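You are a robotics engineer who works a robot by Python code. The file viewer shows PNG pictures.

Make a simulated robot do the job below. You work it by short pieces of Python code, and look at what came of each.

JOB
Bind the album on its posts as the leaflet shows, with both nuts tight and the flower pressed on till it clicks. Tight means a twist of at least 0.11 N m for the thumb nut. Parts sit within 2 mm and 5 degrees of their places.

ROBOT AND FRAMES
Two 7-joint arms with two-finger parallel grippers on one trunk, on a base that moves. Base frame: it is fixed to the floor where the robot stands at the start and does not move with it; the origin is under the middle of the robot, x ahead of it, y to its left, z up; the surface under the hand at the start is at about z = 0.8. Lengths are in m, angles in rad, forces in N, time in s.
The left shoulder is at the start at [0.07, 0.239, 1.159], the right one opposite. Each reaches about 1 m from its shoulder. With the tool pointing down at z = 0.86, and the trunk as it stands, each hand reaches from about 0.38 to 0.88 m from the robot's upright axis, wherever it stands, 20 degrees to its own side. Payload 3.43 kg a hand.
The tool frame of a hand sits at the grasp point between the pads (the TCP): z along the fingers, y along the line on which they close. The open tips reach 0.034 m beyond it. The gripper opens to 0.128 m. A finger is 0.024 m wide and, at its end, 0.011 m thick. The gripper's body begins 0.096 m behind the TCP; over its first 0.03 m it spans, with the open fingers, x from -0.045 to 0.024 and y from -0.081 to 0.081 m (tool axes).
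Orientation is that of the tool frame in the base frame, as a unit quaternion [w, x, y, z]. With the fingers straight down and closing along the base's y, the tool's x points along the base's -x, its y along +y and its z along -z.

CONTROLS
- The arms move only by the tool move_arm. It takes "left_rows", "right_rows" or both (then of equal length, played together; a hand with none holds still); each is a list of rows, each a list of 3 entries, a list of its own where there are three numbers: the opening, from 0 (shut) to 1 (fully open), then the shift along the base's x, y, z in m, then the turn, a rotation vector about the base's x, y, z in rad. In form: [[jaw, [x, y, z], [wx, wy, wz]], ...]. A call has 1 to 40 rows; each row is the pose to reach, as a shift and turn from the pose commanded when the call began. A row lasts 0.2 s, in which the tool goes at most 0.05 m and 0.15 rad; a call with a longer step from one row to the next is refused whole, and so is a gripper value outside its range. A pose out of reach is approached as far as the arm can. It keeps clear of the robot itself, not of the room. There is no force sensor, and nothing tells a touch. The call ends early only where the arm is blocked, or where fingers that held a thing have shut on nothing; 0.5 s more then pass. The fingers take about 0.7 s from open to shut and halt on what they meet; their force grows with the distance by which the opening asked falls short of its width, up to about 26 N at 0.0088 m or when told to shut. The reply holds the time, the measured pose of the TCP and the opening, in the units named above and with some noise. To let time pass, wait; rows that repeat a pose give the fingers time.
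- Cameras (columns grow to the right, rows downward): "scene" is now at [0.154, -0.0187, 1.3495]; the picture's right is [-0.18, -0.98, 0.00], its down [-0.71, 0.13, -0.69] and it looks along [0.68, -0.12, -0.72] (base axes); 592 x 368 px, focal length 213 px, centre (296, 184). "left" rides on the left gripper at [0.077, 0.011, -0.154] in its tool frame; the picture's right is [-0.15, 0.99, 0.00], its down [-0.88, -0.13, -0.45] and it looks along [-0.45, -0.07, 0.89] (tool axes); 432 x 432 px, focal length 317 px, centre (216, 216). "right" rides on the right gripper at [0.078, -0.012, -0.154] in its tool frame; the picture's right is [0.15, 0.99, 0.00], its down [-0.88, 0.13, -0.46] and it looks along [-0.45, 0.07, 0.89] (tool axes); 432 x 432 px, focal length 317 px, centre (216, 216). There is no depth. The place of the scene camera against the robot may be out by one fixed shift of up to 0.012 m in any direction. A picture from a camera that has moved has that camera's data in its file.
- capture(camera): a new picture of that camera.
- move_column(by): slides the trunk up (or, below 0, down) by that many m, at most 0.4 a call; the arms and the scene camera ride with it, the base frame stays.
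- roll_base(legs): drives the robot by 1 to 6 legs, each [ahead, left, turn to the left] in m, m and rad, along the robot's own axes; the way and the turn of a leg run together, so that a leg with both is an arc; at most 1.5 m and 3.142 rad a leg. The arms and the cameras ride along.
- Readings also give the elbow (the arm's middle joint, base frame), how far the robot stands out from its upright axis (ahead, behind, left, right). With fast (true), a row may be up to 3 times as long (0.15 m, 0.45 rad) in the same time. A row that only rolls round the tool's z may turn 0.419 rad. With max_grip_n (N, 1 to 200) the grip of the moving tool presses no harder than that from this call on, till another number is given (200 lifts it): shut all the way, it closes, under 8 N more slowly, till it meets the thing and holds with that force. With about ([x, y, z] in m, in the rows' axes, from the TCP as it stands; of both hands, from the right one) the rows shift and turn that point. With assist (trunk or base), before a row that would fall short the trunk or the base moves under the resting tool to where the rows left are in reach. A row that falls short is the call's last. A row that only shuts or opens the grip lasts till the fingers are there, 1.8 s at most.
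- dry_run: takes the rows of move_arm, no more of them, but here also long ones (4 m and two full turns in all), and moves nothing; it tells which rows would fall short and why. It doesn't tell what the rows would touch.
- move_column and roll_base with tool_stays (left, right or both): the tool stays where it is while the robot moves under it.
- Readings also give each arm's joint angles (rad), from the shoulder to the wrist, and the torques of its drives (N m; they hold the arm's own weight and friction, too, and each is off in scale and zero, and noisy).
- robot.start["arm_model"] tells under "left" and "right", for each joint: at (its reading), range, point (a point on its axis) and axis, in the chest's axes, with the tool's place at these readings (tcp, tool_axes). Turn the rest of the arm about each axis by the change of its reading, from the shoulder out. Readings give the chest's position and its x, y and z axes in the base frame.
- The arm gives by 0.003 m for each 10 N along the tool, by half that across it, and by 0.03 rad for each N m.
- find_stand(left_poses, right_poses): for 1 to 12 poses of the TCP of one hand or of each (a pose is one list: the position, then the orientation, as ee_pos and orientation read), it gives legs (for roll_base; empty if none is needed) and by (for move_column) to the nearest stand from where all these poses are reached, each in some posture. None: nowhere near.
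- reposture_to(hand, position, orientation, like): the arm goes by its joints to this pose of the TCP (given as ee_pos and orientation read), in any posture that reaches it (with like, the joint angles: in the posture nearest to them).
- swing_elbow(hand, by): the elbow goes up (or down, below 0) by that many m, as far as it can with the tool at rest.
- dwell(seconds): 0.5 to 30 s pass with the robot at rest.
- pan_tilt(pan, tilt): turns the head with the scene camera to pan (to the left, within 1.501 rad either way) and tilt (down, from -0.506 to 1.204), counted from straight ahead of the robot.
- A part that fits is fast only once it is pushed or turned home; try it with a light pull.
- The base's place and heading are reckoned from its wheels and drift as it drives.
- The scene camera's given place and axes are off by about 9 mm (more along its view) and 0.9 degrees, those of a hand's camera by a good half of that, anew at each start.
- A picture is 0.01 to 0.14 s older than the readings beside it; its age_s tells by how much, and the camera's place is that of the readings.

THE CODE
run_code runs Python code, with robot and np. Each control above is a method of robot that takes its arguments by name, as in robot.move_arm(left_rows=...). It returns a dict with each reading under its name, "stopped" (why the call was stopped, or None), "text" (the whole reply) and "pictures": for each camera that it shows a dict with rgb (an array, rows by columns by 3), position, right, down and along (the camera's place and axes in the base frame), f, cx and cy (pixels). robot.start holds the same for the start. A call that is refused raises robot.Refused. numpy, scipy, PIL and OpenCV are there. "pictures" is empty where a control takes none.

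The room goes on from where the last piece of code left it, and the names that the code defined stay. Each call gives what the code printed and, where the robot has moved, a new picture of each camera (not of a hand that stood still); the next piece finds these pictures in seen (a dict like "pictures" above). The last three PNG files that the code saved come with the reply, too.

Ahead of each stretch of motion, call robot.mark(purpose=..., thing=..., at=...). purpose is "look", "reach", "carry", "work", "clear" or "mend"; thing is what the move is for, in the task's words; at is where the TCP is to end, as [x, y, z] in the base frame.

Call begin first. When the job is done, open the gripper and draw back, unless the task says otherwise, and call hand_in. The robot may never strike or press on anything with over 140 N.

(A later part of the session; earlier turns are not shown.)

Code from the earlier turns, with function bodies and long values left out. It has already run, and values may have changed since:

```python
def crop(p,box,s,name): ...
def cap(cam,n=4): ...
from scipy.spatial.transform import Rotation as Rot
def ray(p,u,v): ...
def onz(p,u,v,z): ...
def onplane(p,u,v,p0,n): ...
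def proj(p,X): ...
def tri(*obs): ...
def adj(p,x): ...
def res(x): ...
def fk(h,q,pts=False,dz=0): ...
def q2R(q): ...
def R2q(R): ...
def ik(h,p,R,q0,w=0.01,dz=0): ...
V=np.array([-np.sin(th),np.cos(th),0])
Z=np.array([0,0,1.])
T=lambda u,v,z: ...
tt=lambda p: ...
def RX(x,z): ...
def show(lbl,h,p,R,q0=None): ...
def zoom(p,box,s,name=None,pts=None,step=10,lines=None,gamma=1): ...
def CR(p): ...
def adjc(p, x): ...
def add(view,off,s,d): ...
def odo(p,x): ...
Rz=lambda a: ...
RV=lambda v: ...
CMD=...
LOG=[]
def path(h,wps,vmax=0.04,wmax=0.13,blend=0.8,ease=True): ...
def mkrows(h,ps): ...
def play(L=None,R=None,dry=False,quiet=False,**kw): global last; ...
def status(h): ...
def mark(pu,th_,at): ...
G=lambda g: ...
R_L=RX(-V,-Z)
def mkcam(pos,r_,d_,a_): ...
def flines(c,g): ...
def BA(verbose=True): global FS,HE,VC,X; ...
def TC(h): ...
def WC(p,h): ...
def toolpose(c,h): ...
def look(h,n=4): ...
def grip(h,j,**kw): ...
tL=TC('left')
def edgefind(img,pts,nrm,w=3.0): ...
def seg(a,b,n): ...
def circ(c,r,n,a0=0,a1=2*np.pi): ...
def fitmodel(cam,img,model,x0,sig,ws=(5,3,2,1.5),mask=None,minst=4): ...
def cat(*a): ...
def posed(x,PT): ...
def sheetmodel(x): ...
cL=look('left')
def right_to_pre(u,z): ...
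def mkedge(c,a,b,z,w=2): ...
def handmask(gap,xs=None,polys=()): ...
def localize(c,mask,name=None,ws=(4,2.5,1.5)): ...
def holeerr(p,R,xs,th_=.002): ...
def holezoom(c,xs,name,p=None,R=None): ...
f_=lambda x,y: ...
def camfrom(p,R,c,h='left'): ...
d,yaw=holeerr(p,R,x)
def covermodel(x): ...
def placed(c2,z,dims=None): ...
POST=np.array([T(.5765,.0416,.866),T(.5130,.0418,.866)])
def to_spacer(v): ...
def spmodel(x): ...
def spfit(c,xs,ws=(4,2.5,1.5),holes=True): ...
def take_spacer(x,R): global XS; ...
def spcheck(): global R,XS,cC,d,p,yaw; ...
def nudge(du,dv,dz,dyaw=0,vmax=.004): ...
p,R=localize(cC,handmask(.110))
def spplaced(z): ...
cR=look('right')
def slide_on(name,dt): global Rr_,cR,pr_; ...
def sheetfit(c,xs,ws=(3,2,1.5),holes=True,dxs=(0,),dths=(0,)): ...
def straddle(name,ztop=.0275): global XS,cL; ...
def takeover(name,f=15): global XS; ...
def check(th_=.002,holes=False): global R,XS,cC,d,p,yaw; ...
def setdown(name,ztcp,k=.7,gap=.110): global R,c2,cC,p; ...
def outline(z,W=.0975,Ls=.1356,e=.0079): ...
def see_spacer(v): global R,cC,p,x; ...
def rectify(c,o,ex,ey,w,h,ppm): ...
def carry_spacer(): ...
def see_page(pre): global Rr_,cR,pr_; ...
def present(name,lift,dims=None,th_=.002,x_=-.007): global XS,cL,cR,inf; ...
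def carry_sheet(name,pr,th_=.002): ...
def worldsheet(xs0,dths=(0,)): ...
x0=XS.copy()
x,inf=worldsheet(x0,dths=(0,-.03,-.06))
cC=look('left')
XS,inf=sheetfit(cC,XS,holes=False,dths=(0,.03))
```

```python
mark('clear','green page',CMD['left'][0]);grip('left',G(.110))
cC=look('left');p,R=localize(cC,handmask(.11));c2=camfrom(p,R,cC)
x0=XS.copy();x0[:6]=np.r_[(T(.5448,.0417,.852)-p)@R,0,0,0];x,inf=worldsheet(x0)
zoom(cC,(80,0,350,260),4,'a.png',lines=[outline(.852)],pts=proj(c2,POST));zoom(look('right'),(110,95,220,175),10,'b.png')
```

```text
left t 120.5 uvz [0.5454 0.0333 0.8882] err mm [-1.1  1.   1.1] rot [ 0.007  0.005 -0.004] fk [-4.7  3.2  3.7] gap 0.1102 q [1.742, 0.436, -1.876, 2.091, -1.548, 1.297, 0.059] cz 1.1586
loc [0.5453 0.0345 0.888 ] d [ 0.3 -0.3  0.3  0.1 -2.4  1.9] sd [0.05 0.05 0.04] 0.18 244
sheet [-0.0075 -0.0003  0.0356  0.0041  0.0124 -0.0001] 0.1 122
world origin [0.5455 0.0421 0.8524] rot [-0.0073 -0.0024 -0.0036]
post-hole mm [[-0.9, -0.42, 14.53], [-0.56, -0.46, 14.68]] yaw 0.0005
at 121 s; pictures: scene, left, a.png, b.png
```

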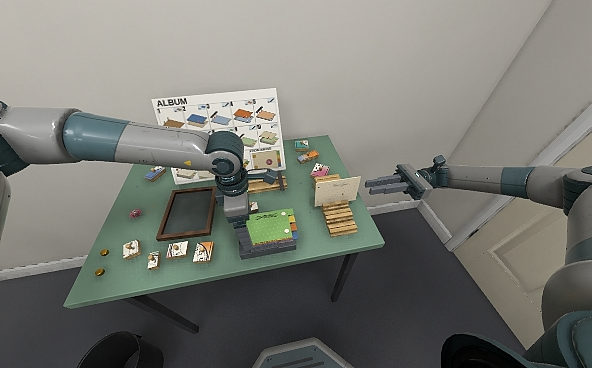

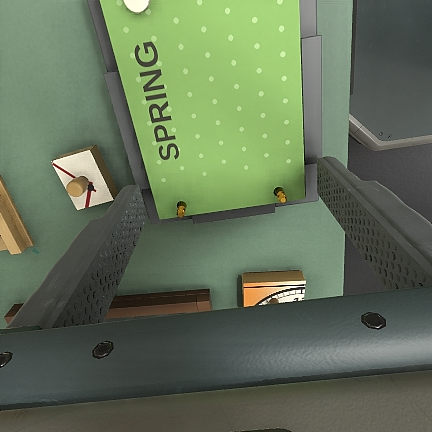

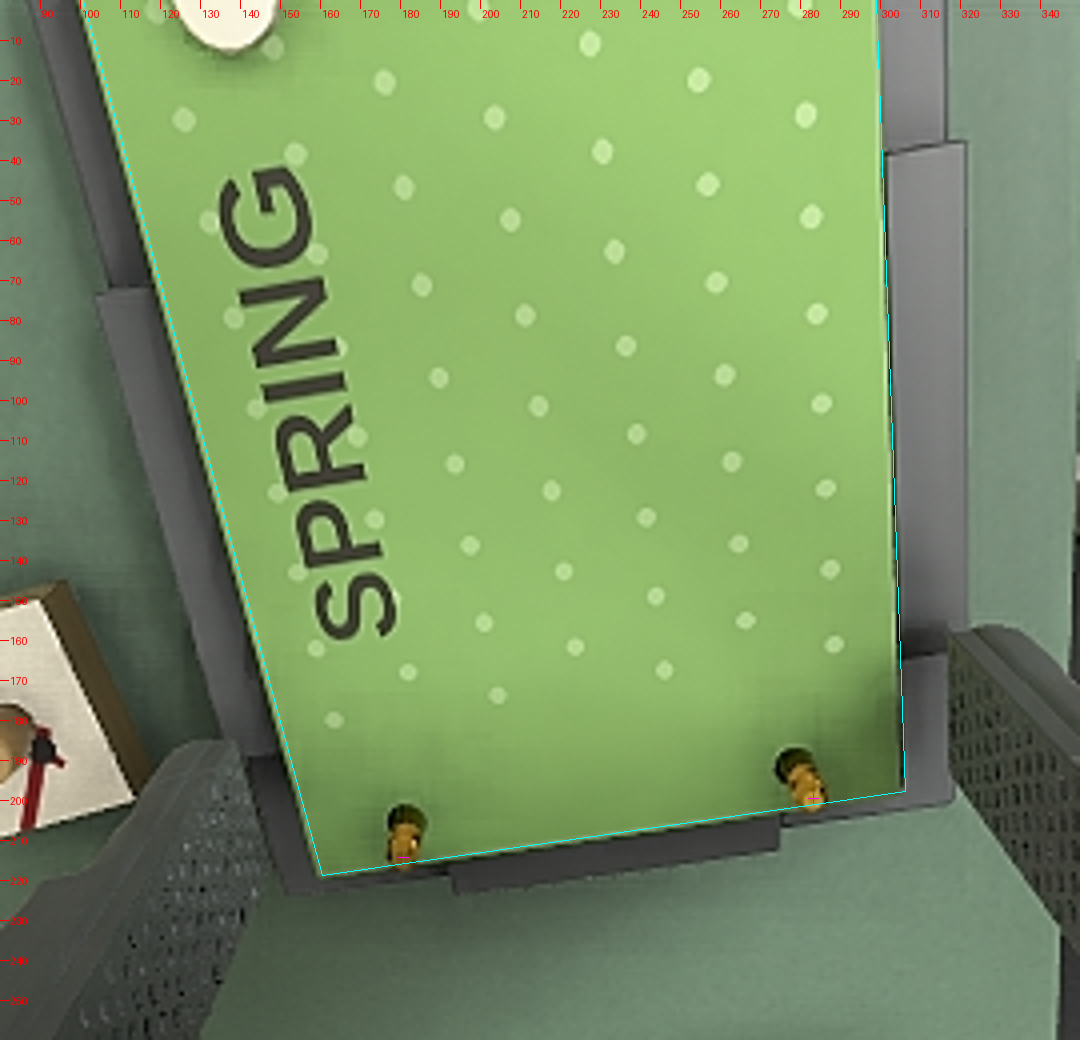

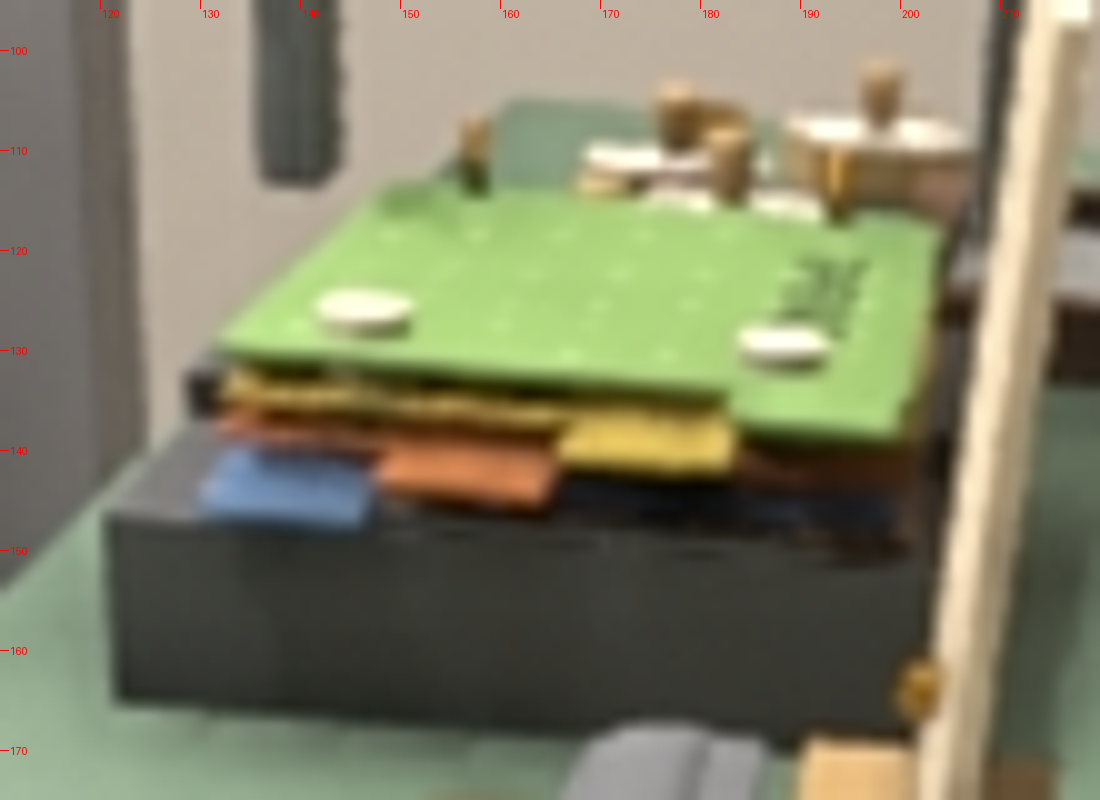

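```python
to_spacer(-.0895);inf=see_spacer(-.0885)
if inf['n']>135 and inf['med']<.2 and abs(x[1])<.003:
    x[2]-=.0012
    take_spacer(x,R);carry_spacer();spcheck()
```

```text
left t 123.4 uvz [ 0.7563 -0.0877  0.865 ] err mm [-0.2  1.8 -1. ] rot [ 0.005  0.006 -0.005] fk [-3.5  4.6  3.4] gap 0.1102 q [1.606, 0.024, -1.815, 1.087, -1.424, 1.375, -0.525] cz 1.1588
spacer [ 0.0016  0.0014  0.0477 -0.005   0.0022 -0.0045] sd [0.0001 0.0001 0.0002] 0.15 151
world [ 0.7543 -0.0871  0.8164]
left t 124.8 uvz [ 0.7553 -0.0904  0.8454] err mm [ 0.3  0.6 -0.6] rot [-0.     0.003 -0.003] fk [-3.7  2.2  4. ] gap 0.1102 q [1.58, 0.017, -1.826, 1.084, -1.443, 1.347, -0.513] cz 1.1588
left t 126.0 uvz [ 0.7554 -0.0907  0.8456] err mm [ 0.5  0.4 -0.4] rot [ 0.005  0.006 -0.004] fk [-3.5  2.6  4.3] gap 0.0977 q [1.58, 0.014, -1.826, 1.077, -1.44, 1.353, -0.517] cz 1.1588
spacer [-0.0017  0.0001  0.0268 -0.001   0.0202  0.007 ] sd [0.0001 0.0001 0.0001] 0.15 152
left t 129.2 uvz [0.5432 0.0392 0.8987] err mm [-3.1  1.2 -0.1] rot [0.005 0.006 0.   ] fk [-6.1  2.   2.6] gap 0.0977 q [1.756, 0.452, -1.862, 2.105, -1.531, 1.309, 0.059] cz 1.1585
spacer [-0.0016  0.0002  0.0264  0.0049  0.0358  0.0092] sd [0.0001 0.0001 0.0001] 0.1 120
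loc [0.5435 0.0392 0.8998] d [ 1.1  0.1  0.1 -1.3 -3.4  0.2] sd [0.07 0.06 0.05] 0.18 190
post-hole mm [[1.21, 1.02, -5.79], [1.61, 0.76, -5.53]] yaw 0.004
tq [21.12, -2.44, 7.23, 1.26, -0.03, 0.29, -0.14] [0.0029 0.0009 0.002 ]
at 129 s; pictures: scene, left, c.png, a.png, b.png
```

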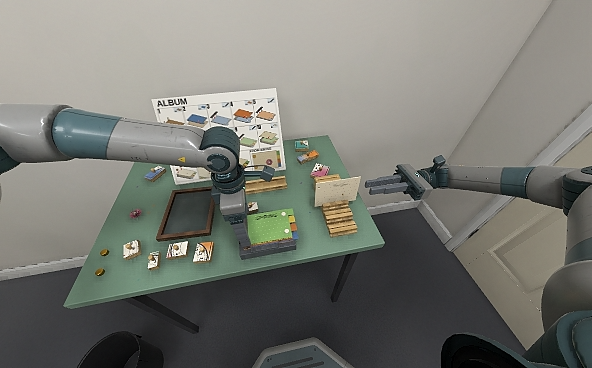

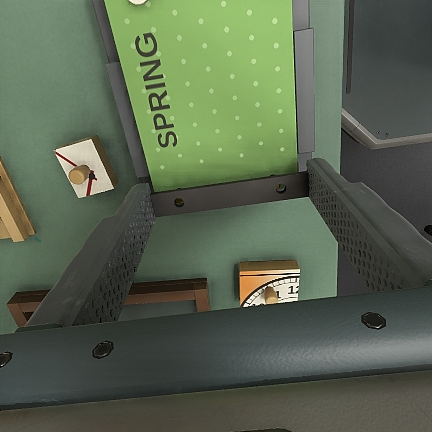

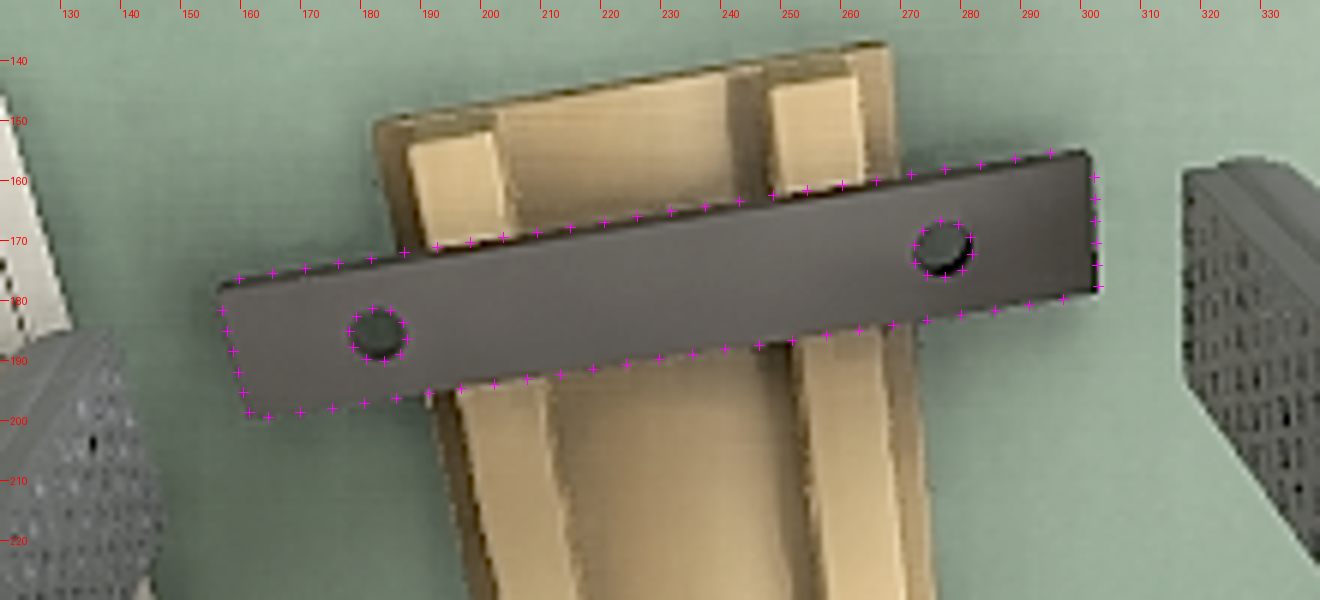

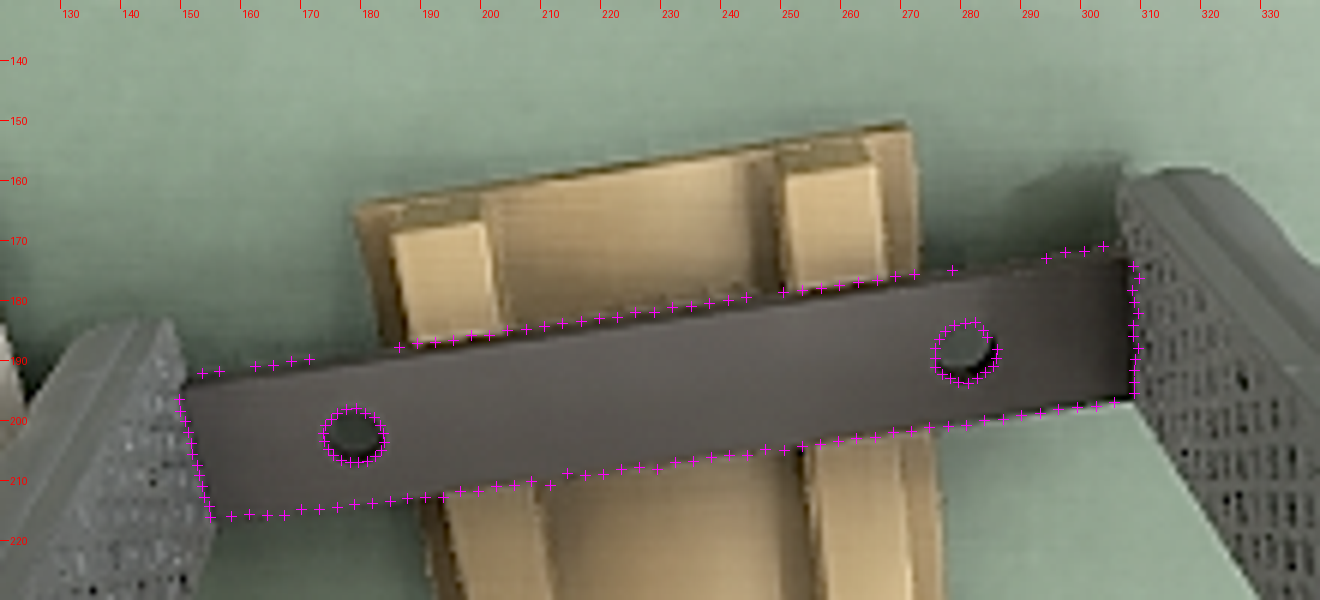

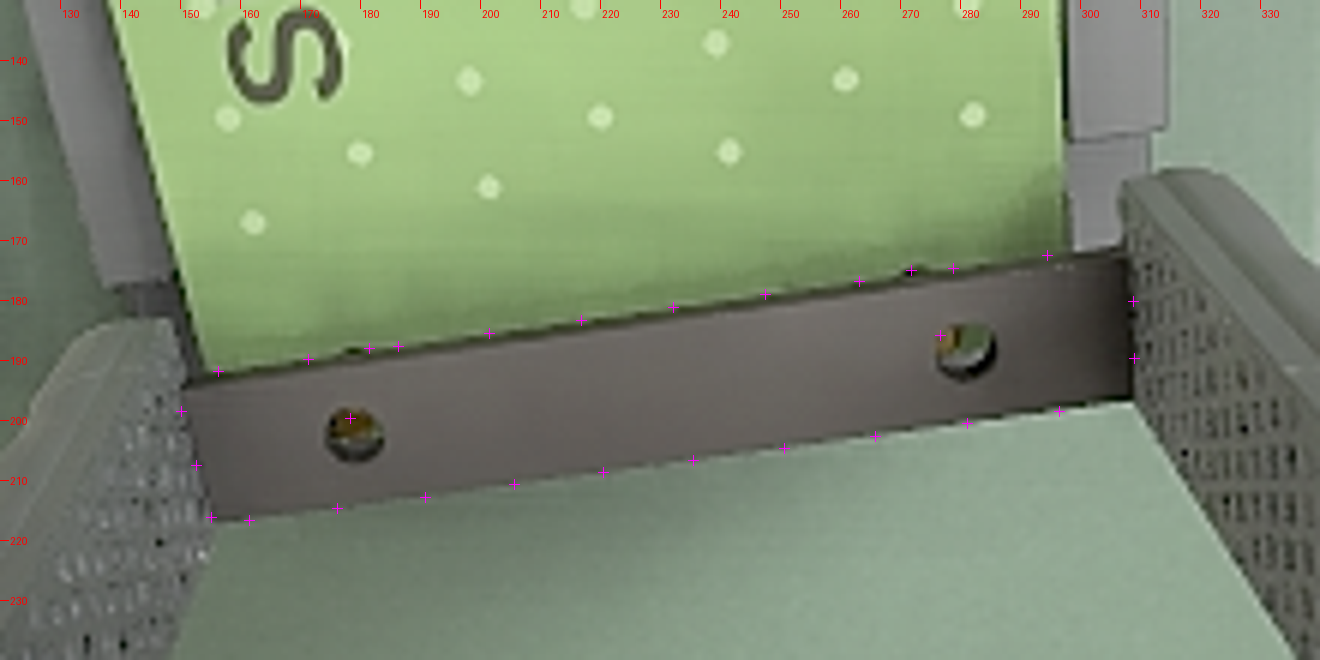

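```python
mark('carry','spacer strip',CMD['left'][0]-Z*.013)
nudge(d[0]*.8,d[1],-.008,.003);spcheck()
```

```text
left t 130.3 uvz [0.546  0.0393 0.8914] err mm [-1.4  0.4  0.6] rot [ 0.005  0.006 -0.003] fk [-5.1  1.9  3.5] gap 0.0977 q [1.744, 0.452, -1.869, 2.098, -1.545, 1.304, 0.054] cz 1.1585
spacer [-0.0016  0.0002  0.0265  0.0049  0.0499  0.0092] sd [0.0001 0.0001 0.0001] 0.11 92
loc [0.5458 0.0401 0.8927] d [ 0.7  1.4  0.  -0.3 -3.3 -0.5] sd [0.06 0.05 0.05] 0.19 190
post-hole mm [[-1.0, 0.17, 1.41], [-0.6, -0.06, 1.67]] yaw 0.0035
tq [21.03, -2.68, 7.47, 1.13, -0.1, 0.3, -0.2] [0.0027 0.001  0.0024]
at 130 s; pictures: scene, left, b.png
```

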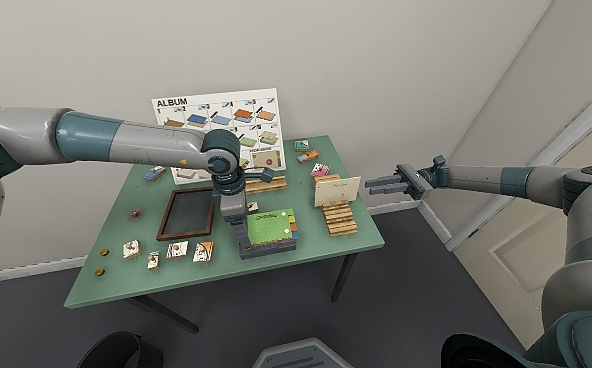

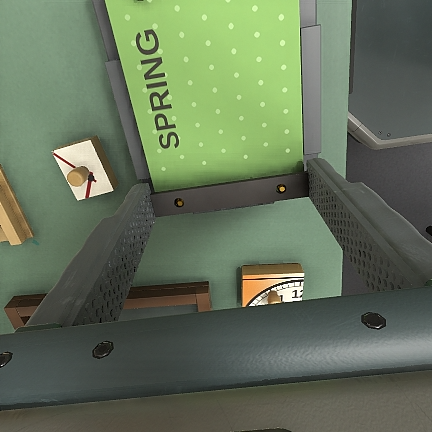

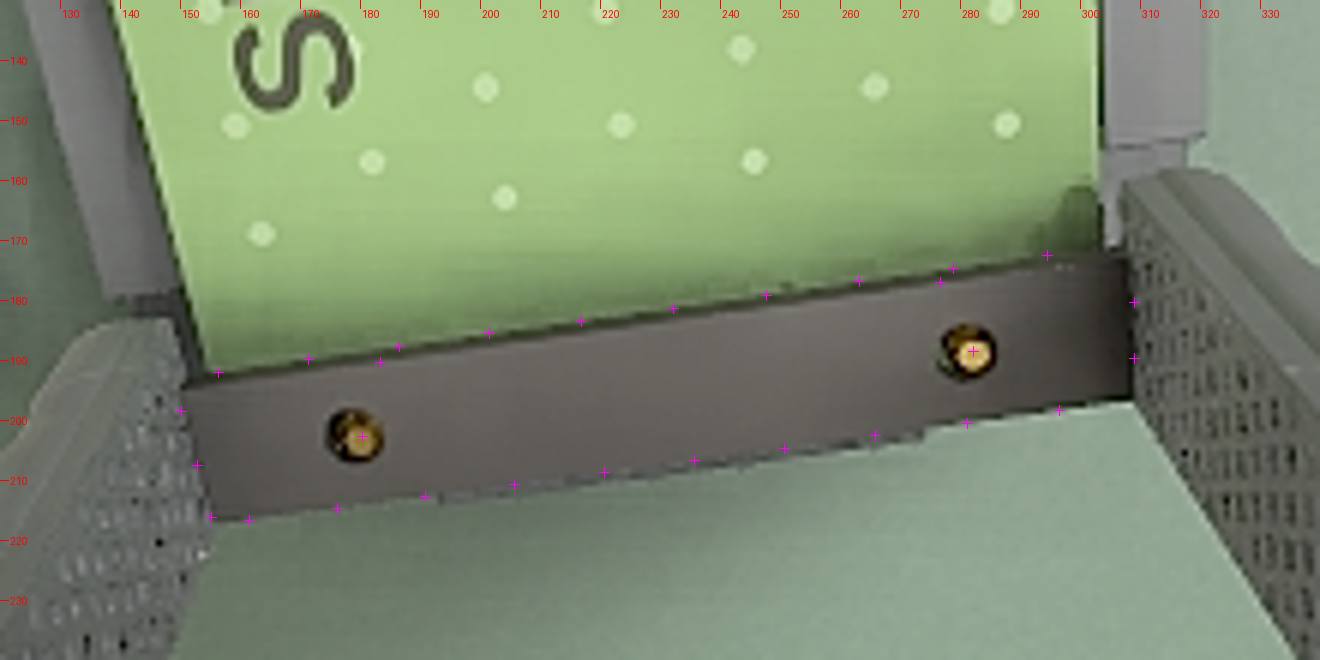

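```python
nudge(d[0]*.9,.0002,.8868-p[2]);spcheck()
```

```text
left t 131.3 uvz [0.5436 0.0388 0.8883] err mm [-3.1 -0.4  3.4] rot [ 0.003  0.    -0.003] fk [-5.7  2.5  5.2] gap 0.0977 q [1.737, 0.454, -1.873, 2.105, -1.56, 1.3, 0.063] cz 1.1582
spacer [-0.0016  0.0002  0.0264  0.005   0.0619  0.0096] sd [0.0001 0.0001 0.0001] 0.1 117
loc [0.5442 0.0407 0.8883] d [-0.3  0.8 -0.7 -0.  -2.2  1.1] sd [0.06 0.05 0.04] 0.18 193
post-hole mm [[0.43, -0.49, 5.53], [0.82, -0.73, 6.02]] yaw 0.0037
tq [19.75, -2.27, 5.45, 1.2, -0.17, 0.25, -0.22] [ 0.0034 -0.0024  0.0026]
at 131 s; pictures: scene, left, b.png
```

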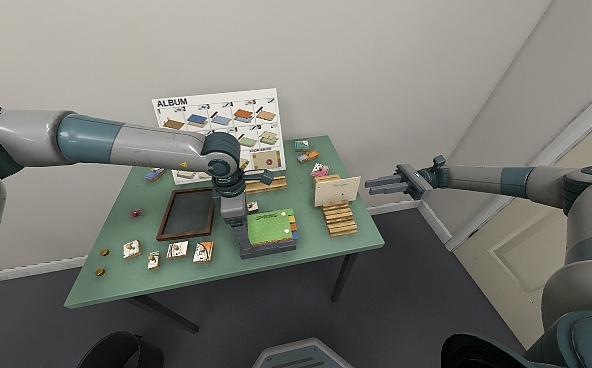

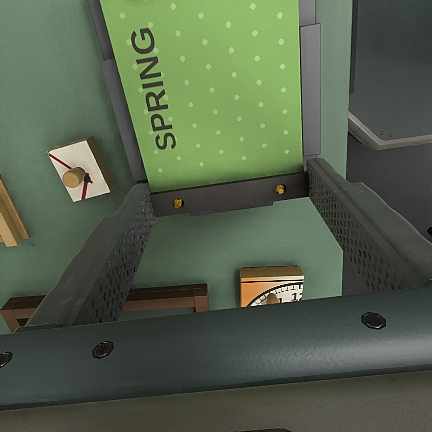

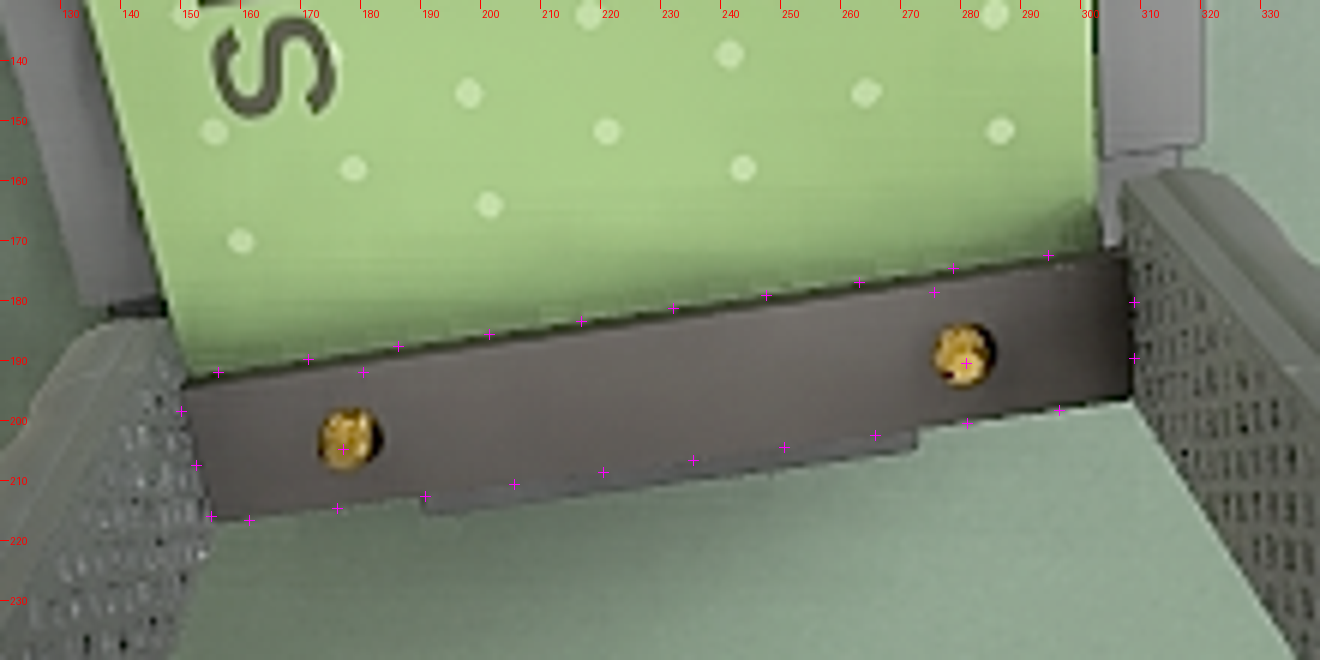

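```python
nudge(.0006,-.0006,0,.003);spcheck()
```

```text
left t 131.7 uvz [0.545  0.0387 0.8856] err mm [-2.3  0.2  0.7] rot [ 0.004  0.002 -0.006] fk [-5.8  2.7  3.2] gap 0.0977 q [1.733, 0.452, -1.874, 2.1, -1.56, 1.3, 0.061] cz 1.158
spacer [-0.0016  0.0002  0.0264  0.008   0.0698  0.0107] sd [0.0001 0.0001 0.0001] 0.11 120
loc [0.5449 0.0403 0.8867] d [-0.   0.8 -0.2  0.4 -1.4 -1.2] sd [0.06 0.05 0.04] 0.18 216
post-hole mm [[-0.16, 0.01, 7.06], [0.23, -0.27, 7.7]] yaw 0.0044
tq [21.26, -2.38, 6.55, 1.08, -0.4, 0.15, -0.26] [ 0.0029 -0.0017  0.0029]
at 132 s; pictures: scene, b.png
```

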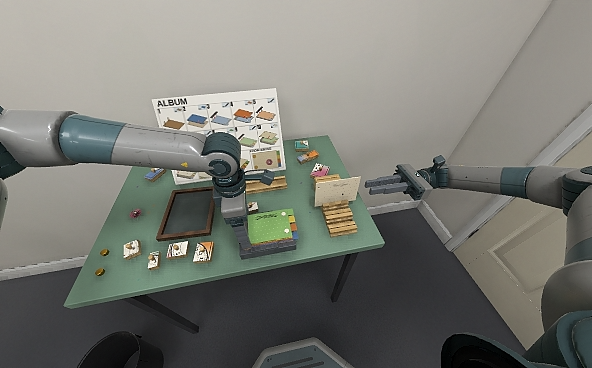

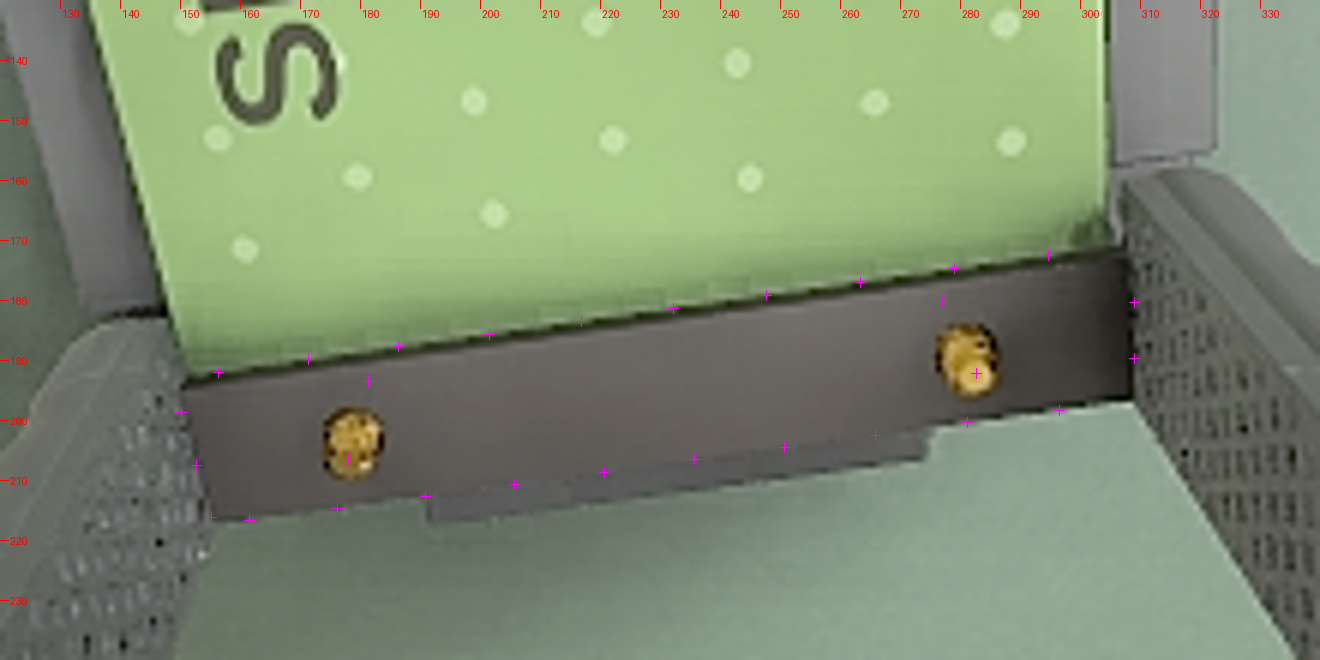

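```python
mark('clear','spacer strip',CMD['left'][0]);grip('left',G(.110))
cC=look('left');p,R=localize(cC,handmask(.11));c2=camfrom(p,R,cC);spplaced(.856);see_page('c')
```

```text
left t 132.4 uvz [0.5459 0.0374 0.885 ] err mm [-1.4 -1.1  0.1] rot [ 0.004  0.002 -0.006] fk [-5.4  2.3  2.8] gap 0.1096 q [1.745, 0.447, -1.89, 2.098, -1.555, 1.285, 0.061] cz 1.1599
loc [0.5456 0.0394 0.8856] d [-0.3 -0.5 -0.6  0.3 -3.8 -0.4] sd [0.06 0.04 0.04] 0.19 229
spacer [-0.0031  0.0006  0.0305  0.0097  0.022   0.0049] sd [0.0001 0.0001 0.0001] 0.16 115
spacer at [0.545  0.0426 0.8551]
[ 0.6031 -0.3852  0.8786] cmd [ 0.605 -0.385  0.88 ]
cTL [0.0513 0.0013 0.2073]
cTR [0.0515 0.0016 0.067 ]
cBL [-0.0476  0.0002  0.2077]
cBR [-0.0506  0.0014  0.0675]
at 132 s; pictures: scene, left, b.png, a.png
```

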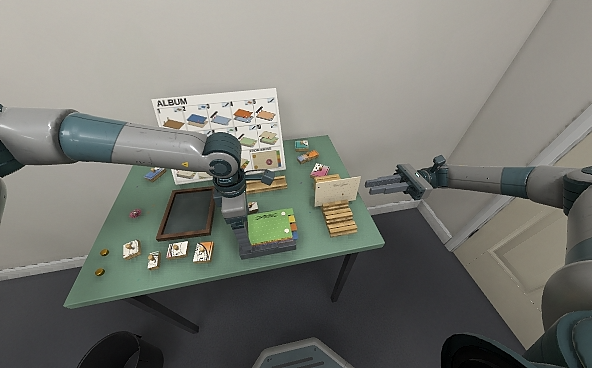

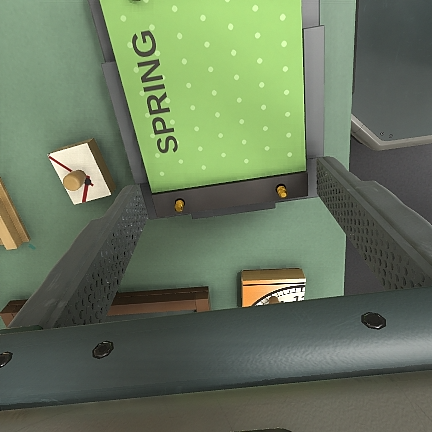

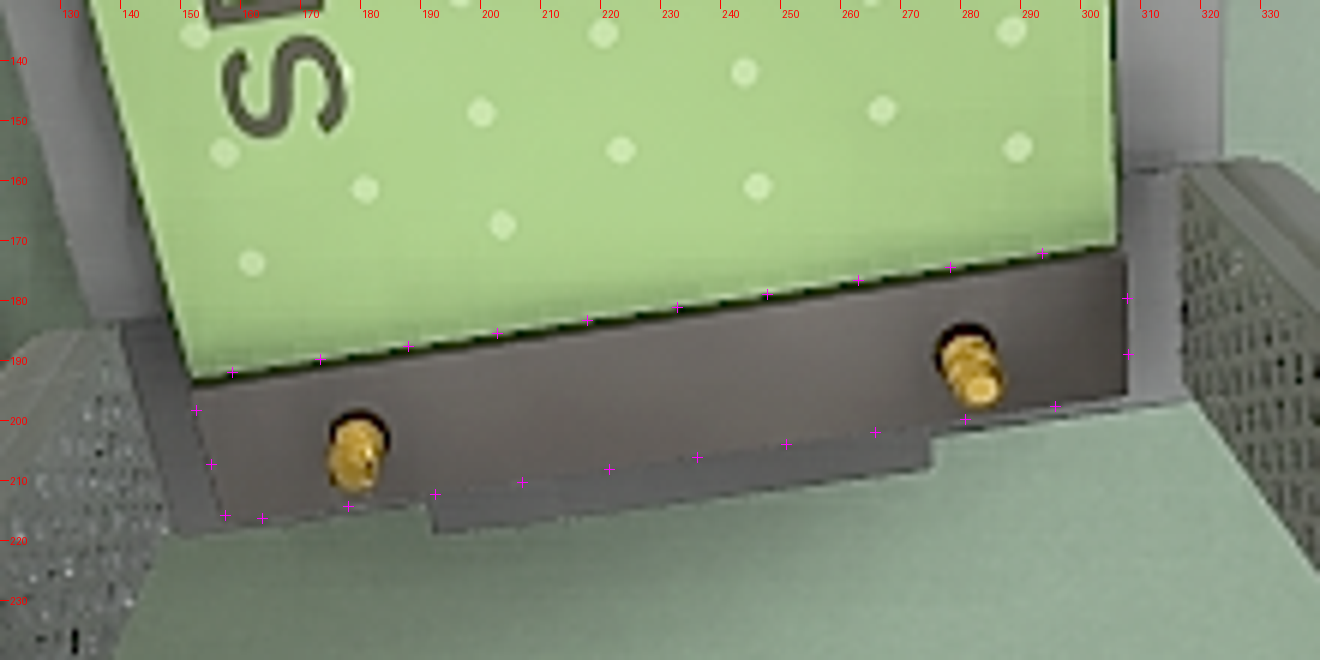

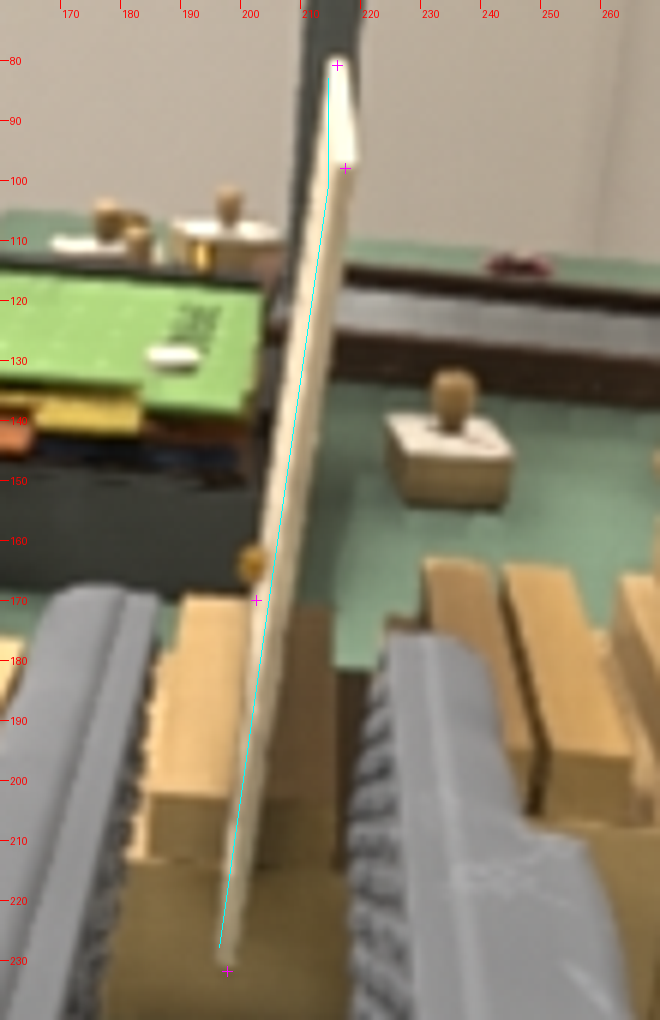

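```python
slide_on('front cover',[.0003,.0005,.0615])
```

```text
left t 134.5 uvz [ 0.546  -0.0695  1.1008] err mm [0.5 2.5 0.8] rot [ 0.003  0.003 -0.005] fk [-4.   4.6  4.7] gap 0.1215 q [2.028, 0.222, -1.623, 1.819, -1.127, 1.513, 0.002] cz 1.1595
right t 134.5 uvz [ 0.605  -0.3236  0.883 ] err mm [-0.5 -0.1  2.7] rot [-0.002  0.005 -0.003] fk [-3.7  2.1  7. ] gap 0.0161 q [1.283, 1.093, -1.925, 1.461, 0.164, 1.234, -2.159] cz 1.1595
[ 0.6037 -0.3245  0.881 ]
at 135 s; pictures: scene, right, left, a.png
```

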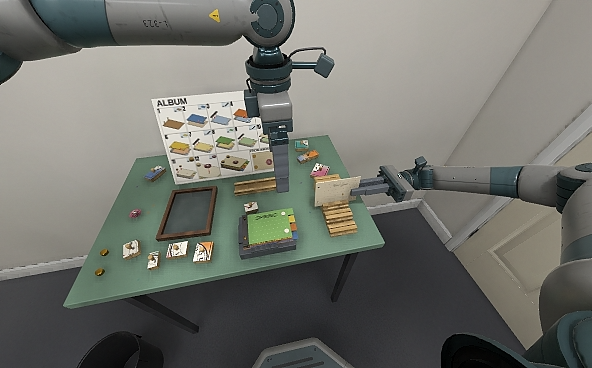

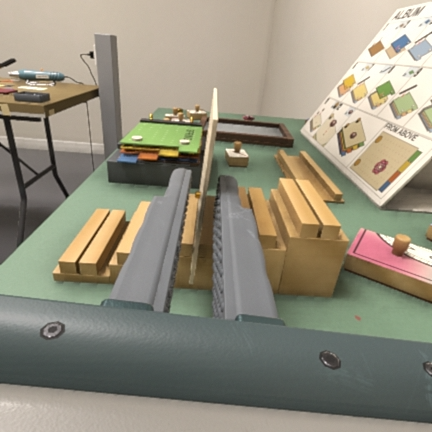

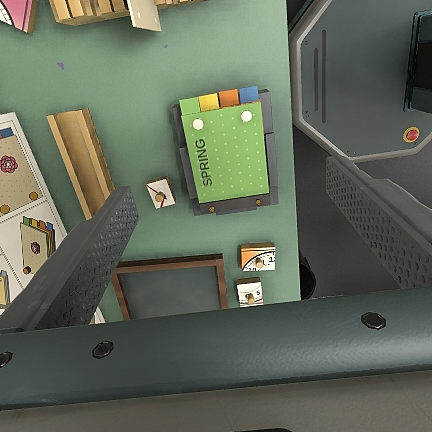

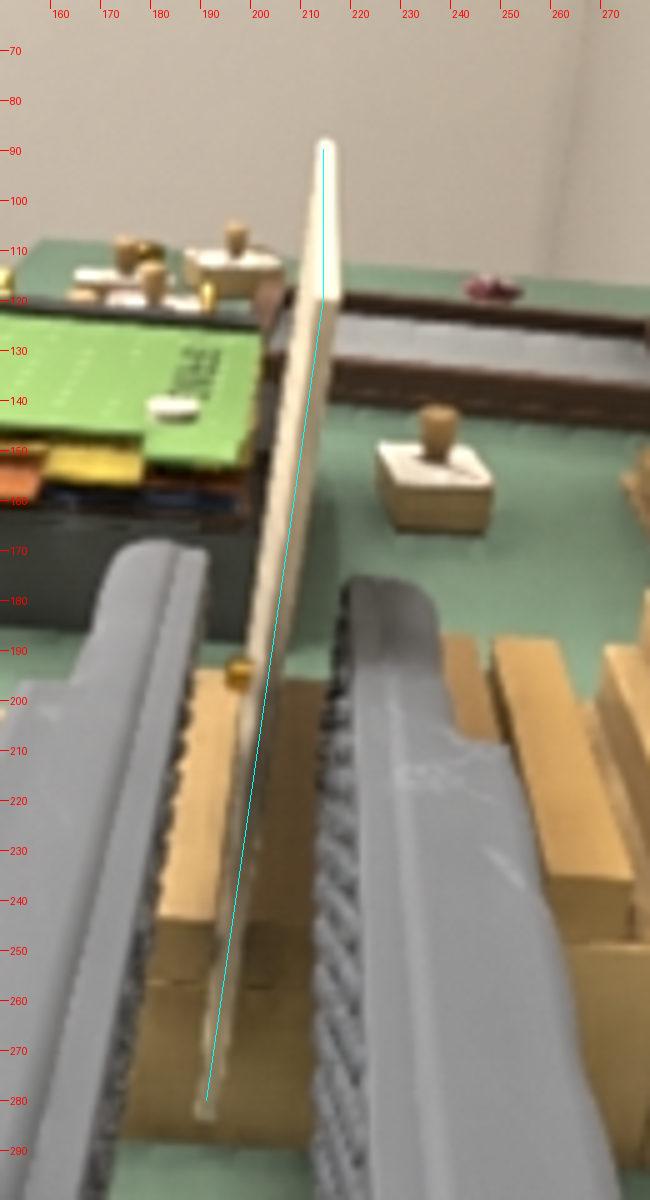

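```python
CV=np.array([.1015,.1396,.0099,.0639,.0033])
cStud2=cR
present('front cover',.10,CV,.003,-.009)
x,sd,inf2=fitmodel(tL,cL['rgb'],sheetmodel,XS,[.005,.003,.003,.01,.03,.02,.002,1e-5,.002,1e-5,.001],ws=(2,1.5));print(x,inf2['med'])
zoom(cStud2,(185,180,215,210),20,'b.png',step=5)
```

```text
right t 135.5 uvz [ 0.6055 -0.3243  0.8816] err mm [ 0.  -0.8  1.3] rot [-0.001  0.002 -0.002] fk [-3.6  1.6  6.9] gap 0.0015 q [1.281, 1.093, -1.923, 1.459, 0.164, 1.236, -2.162] cz 1.1595
right t 139.2 uvz [ 0.5436 -0.1943  1.0312] err mm [-0.4 -0.8  1.2] rot [0.005 0.003 0.   ] fk [-4.3  1.1  9. ] gap 0.0015 q [1.754, 1.15, -2.168, 2.059, 0.337, 0.763, -0.627] cz 1.1553
sheet [-0.0107  0.0035  0.0683  0.0003  0.0047 -0.0016] 0.15 132
[-0.0108  0.0036  0.0685  0.0005  0.0056 -0.0013  0.1017  0.1396  0.0099  0.0639  0.0031] 0.12207744642595059
at 139 s; pictures: scene, right, a.png, b.png
```

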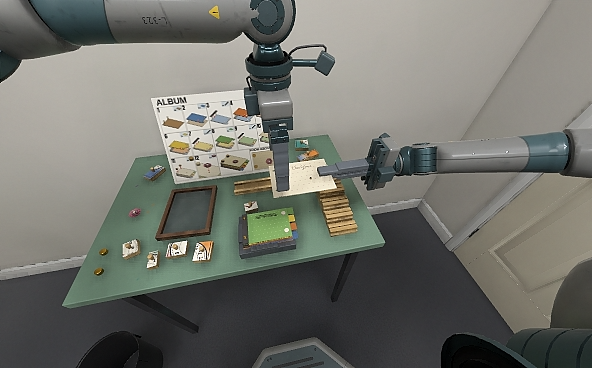

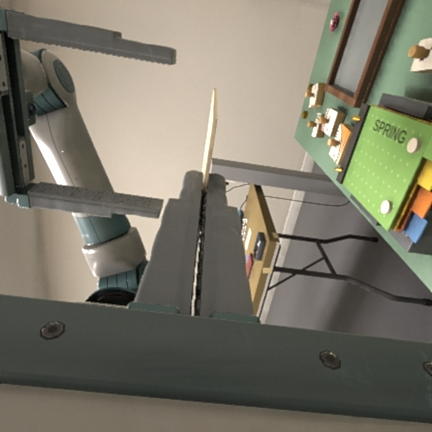

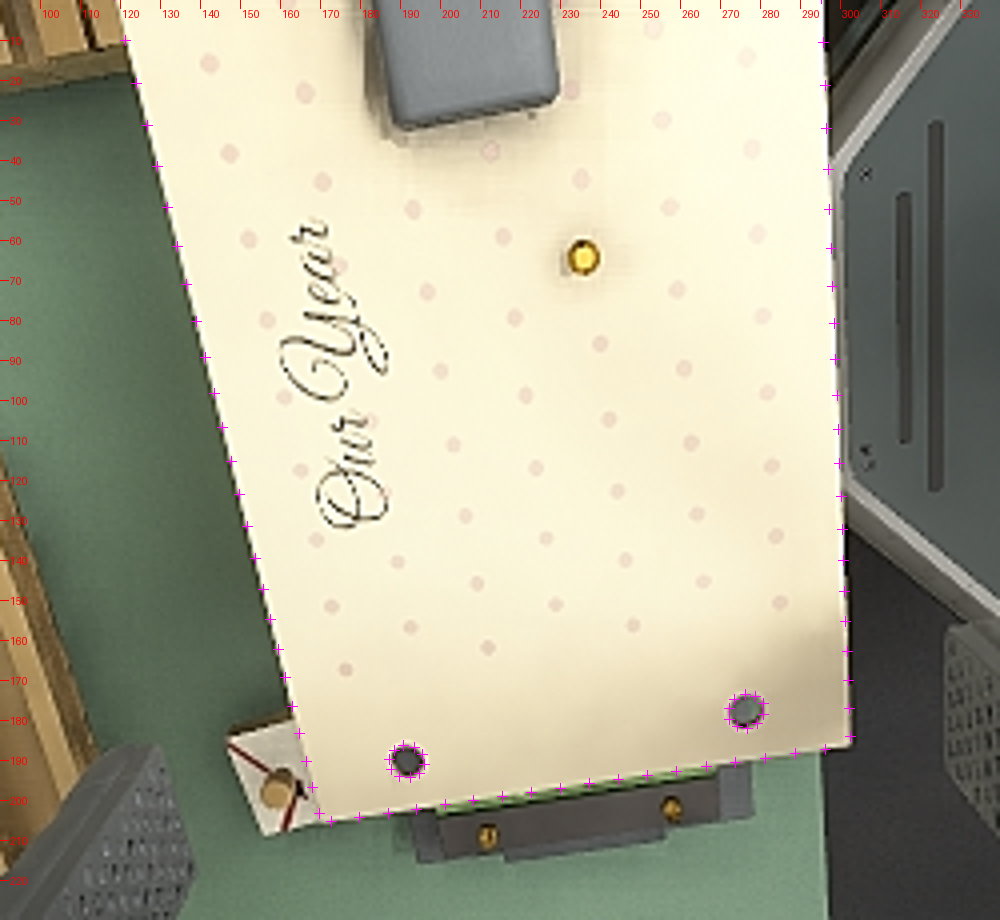

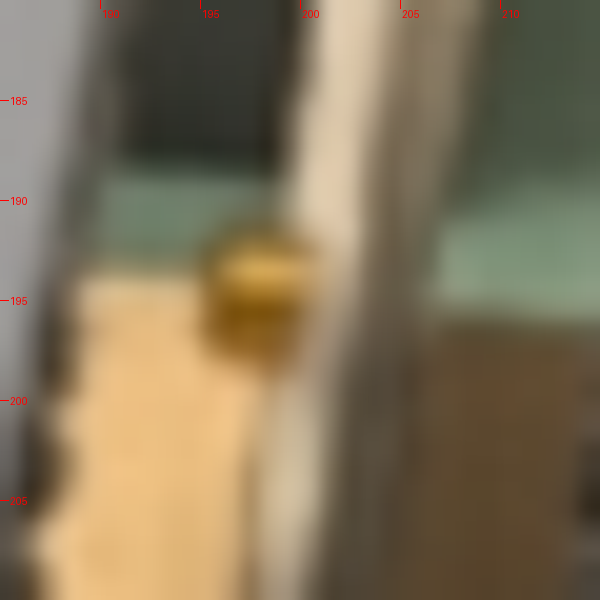

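```python
st=onz(tL,90+583/4,257/4,XS[2]-.004);STUD=(st-XS[:3])@RV(XS[3:6]);print('stud in cover',STUD)
XS[1]-=.0015;XS[2]-=.001
straddle('front cover',.0265)
```

```text
stud in cover [ 0.0802  0.0119 -0.0036]
left t 140.3 uvz [ 0.5441 -0.0677  1.0591] err mm [ 0.6  0.6 -0.1] rot [ 0.003  0.003 -0.004] fk [-3.2  3.4  4.3] gap 0.1141 q [1.983, 0.227, -1.67, 1.874, -1.189, 1.452, 0.037] cz 1.1583
sheet [-0.0072  0.0015  0.0269  0.0031  0.0074  0.0021] 0.11 160
at 140 s; pictures: scene, left, a.png, b.png
```

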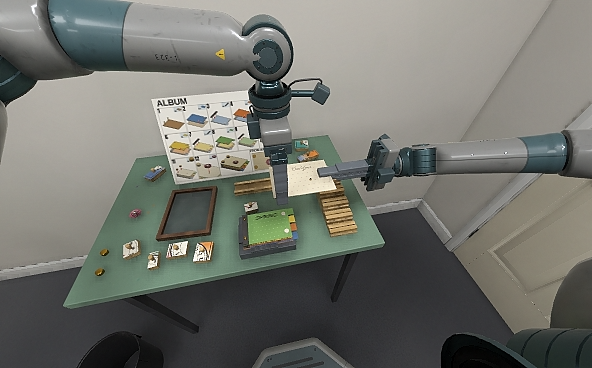

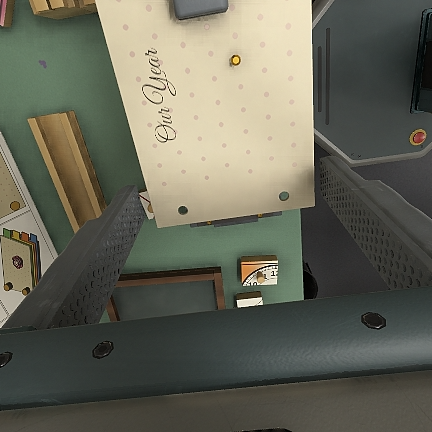

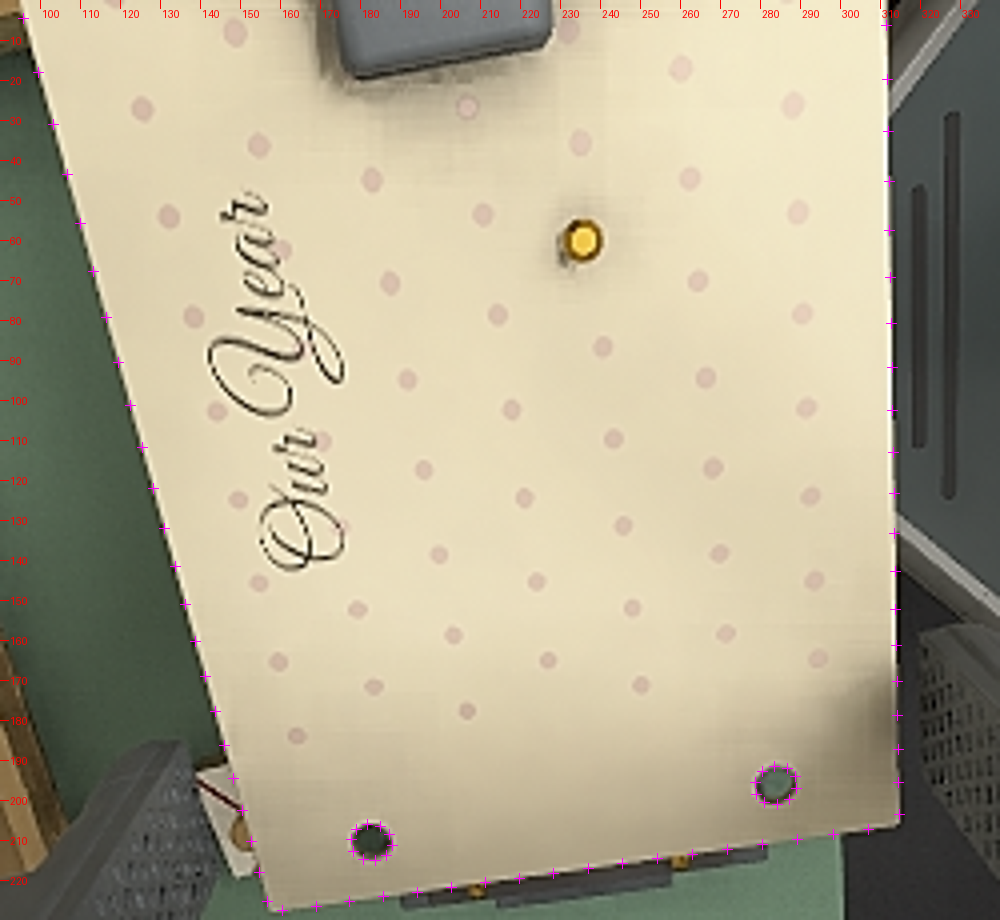

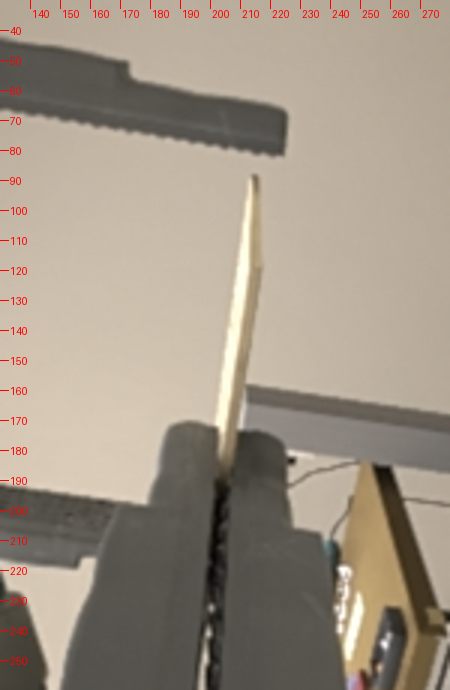

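```python
st=onz(tL,90+583/4,240.5/4,XS[2]-.004);print('stud in cover',(st-XS[:3])@RV(XS[3:6]))
takeover('front cover',18)
p0=CMD['right'][0]
carry_sheet('front cover',path('right',[(p0-V*.05,None,None),(T(.544,-.26,.975),None,None)],vmax=.015),.003);check(.003)
```

```text
stud in cover [ 0.0801  0.0118 -0.0034]
left t 141.6 uvz [ 0.5441 -0.0676  1.0591] err mm [ 0.6  0.7 -0.1] rot [ 0.007  0.005 -0.004] fk [-4.2  3.7  2.6] gap 0.1015 q [1.981, 0.225, -1.672, 1.874, -1.187, 1.454, 0.038] cz 1.1583
right t 142.2 uvz [ 0.5432 -0.1943  1.031 ] err mm [-0.8 -0.8  1. ] rot [0.007 0.001 0.   ] fk [-4.8  0.8  5.2] gap 0.0221 q [1.744, 1.15, -2.168, 2.058, 0.34, 0.763, -0.637] cz 1.1583
sheet [-0.0068  0.0001  0.0258  0.0056  0.0087  0.0064] 0.11 158
left t 145.6 uvz [0.544  0.0324 0.8974] err mm [-2.3 -0.2  0.4] rot [ 0.001  0.004 -0.003] fk [-5.1  1.7  2. ] gap 0.1015 q [1.751, 0.438, -1.862, 2.096, -1.536, 1.306, 0.063] cz 1.1584
right t 145.6 uvz [ 0.5441 -0.2608  0.975 ] err mm [ 0.1 -0.8  0. ] rot [-0.     0.004 -0.004] fk [-6.   0.8  3.4] gap 0.0221 q [1.595, 1.225, -2.128, 1.908, 0.215, 0.953, -0.632] cz 1.1584
sheet [-0.0068  0.0001  0.0259  0.0094  0.0098  0.0072] 0.1 117
loc [0.5445 0.0341 0.8966] d [-1.1  1.6  0.  -2.4 -3.8 -3.6] sd [0.07 0.09 0.06] 0.16 161
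post-hole mm [[0.06, 1.11, -3.53], [0.45, 0.55, -2.86]] yaw 0.0089
tq [21.62, -3.06, 7.22, 1.24, 0.01, 0.45, -0.17] [-0.0011 -0.0009 -0.0049]
at 146 s; pictures: scene, right, left, b.png
```

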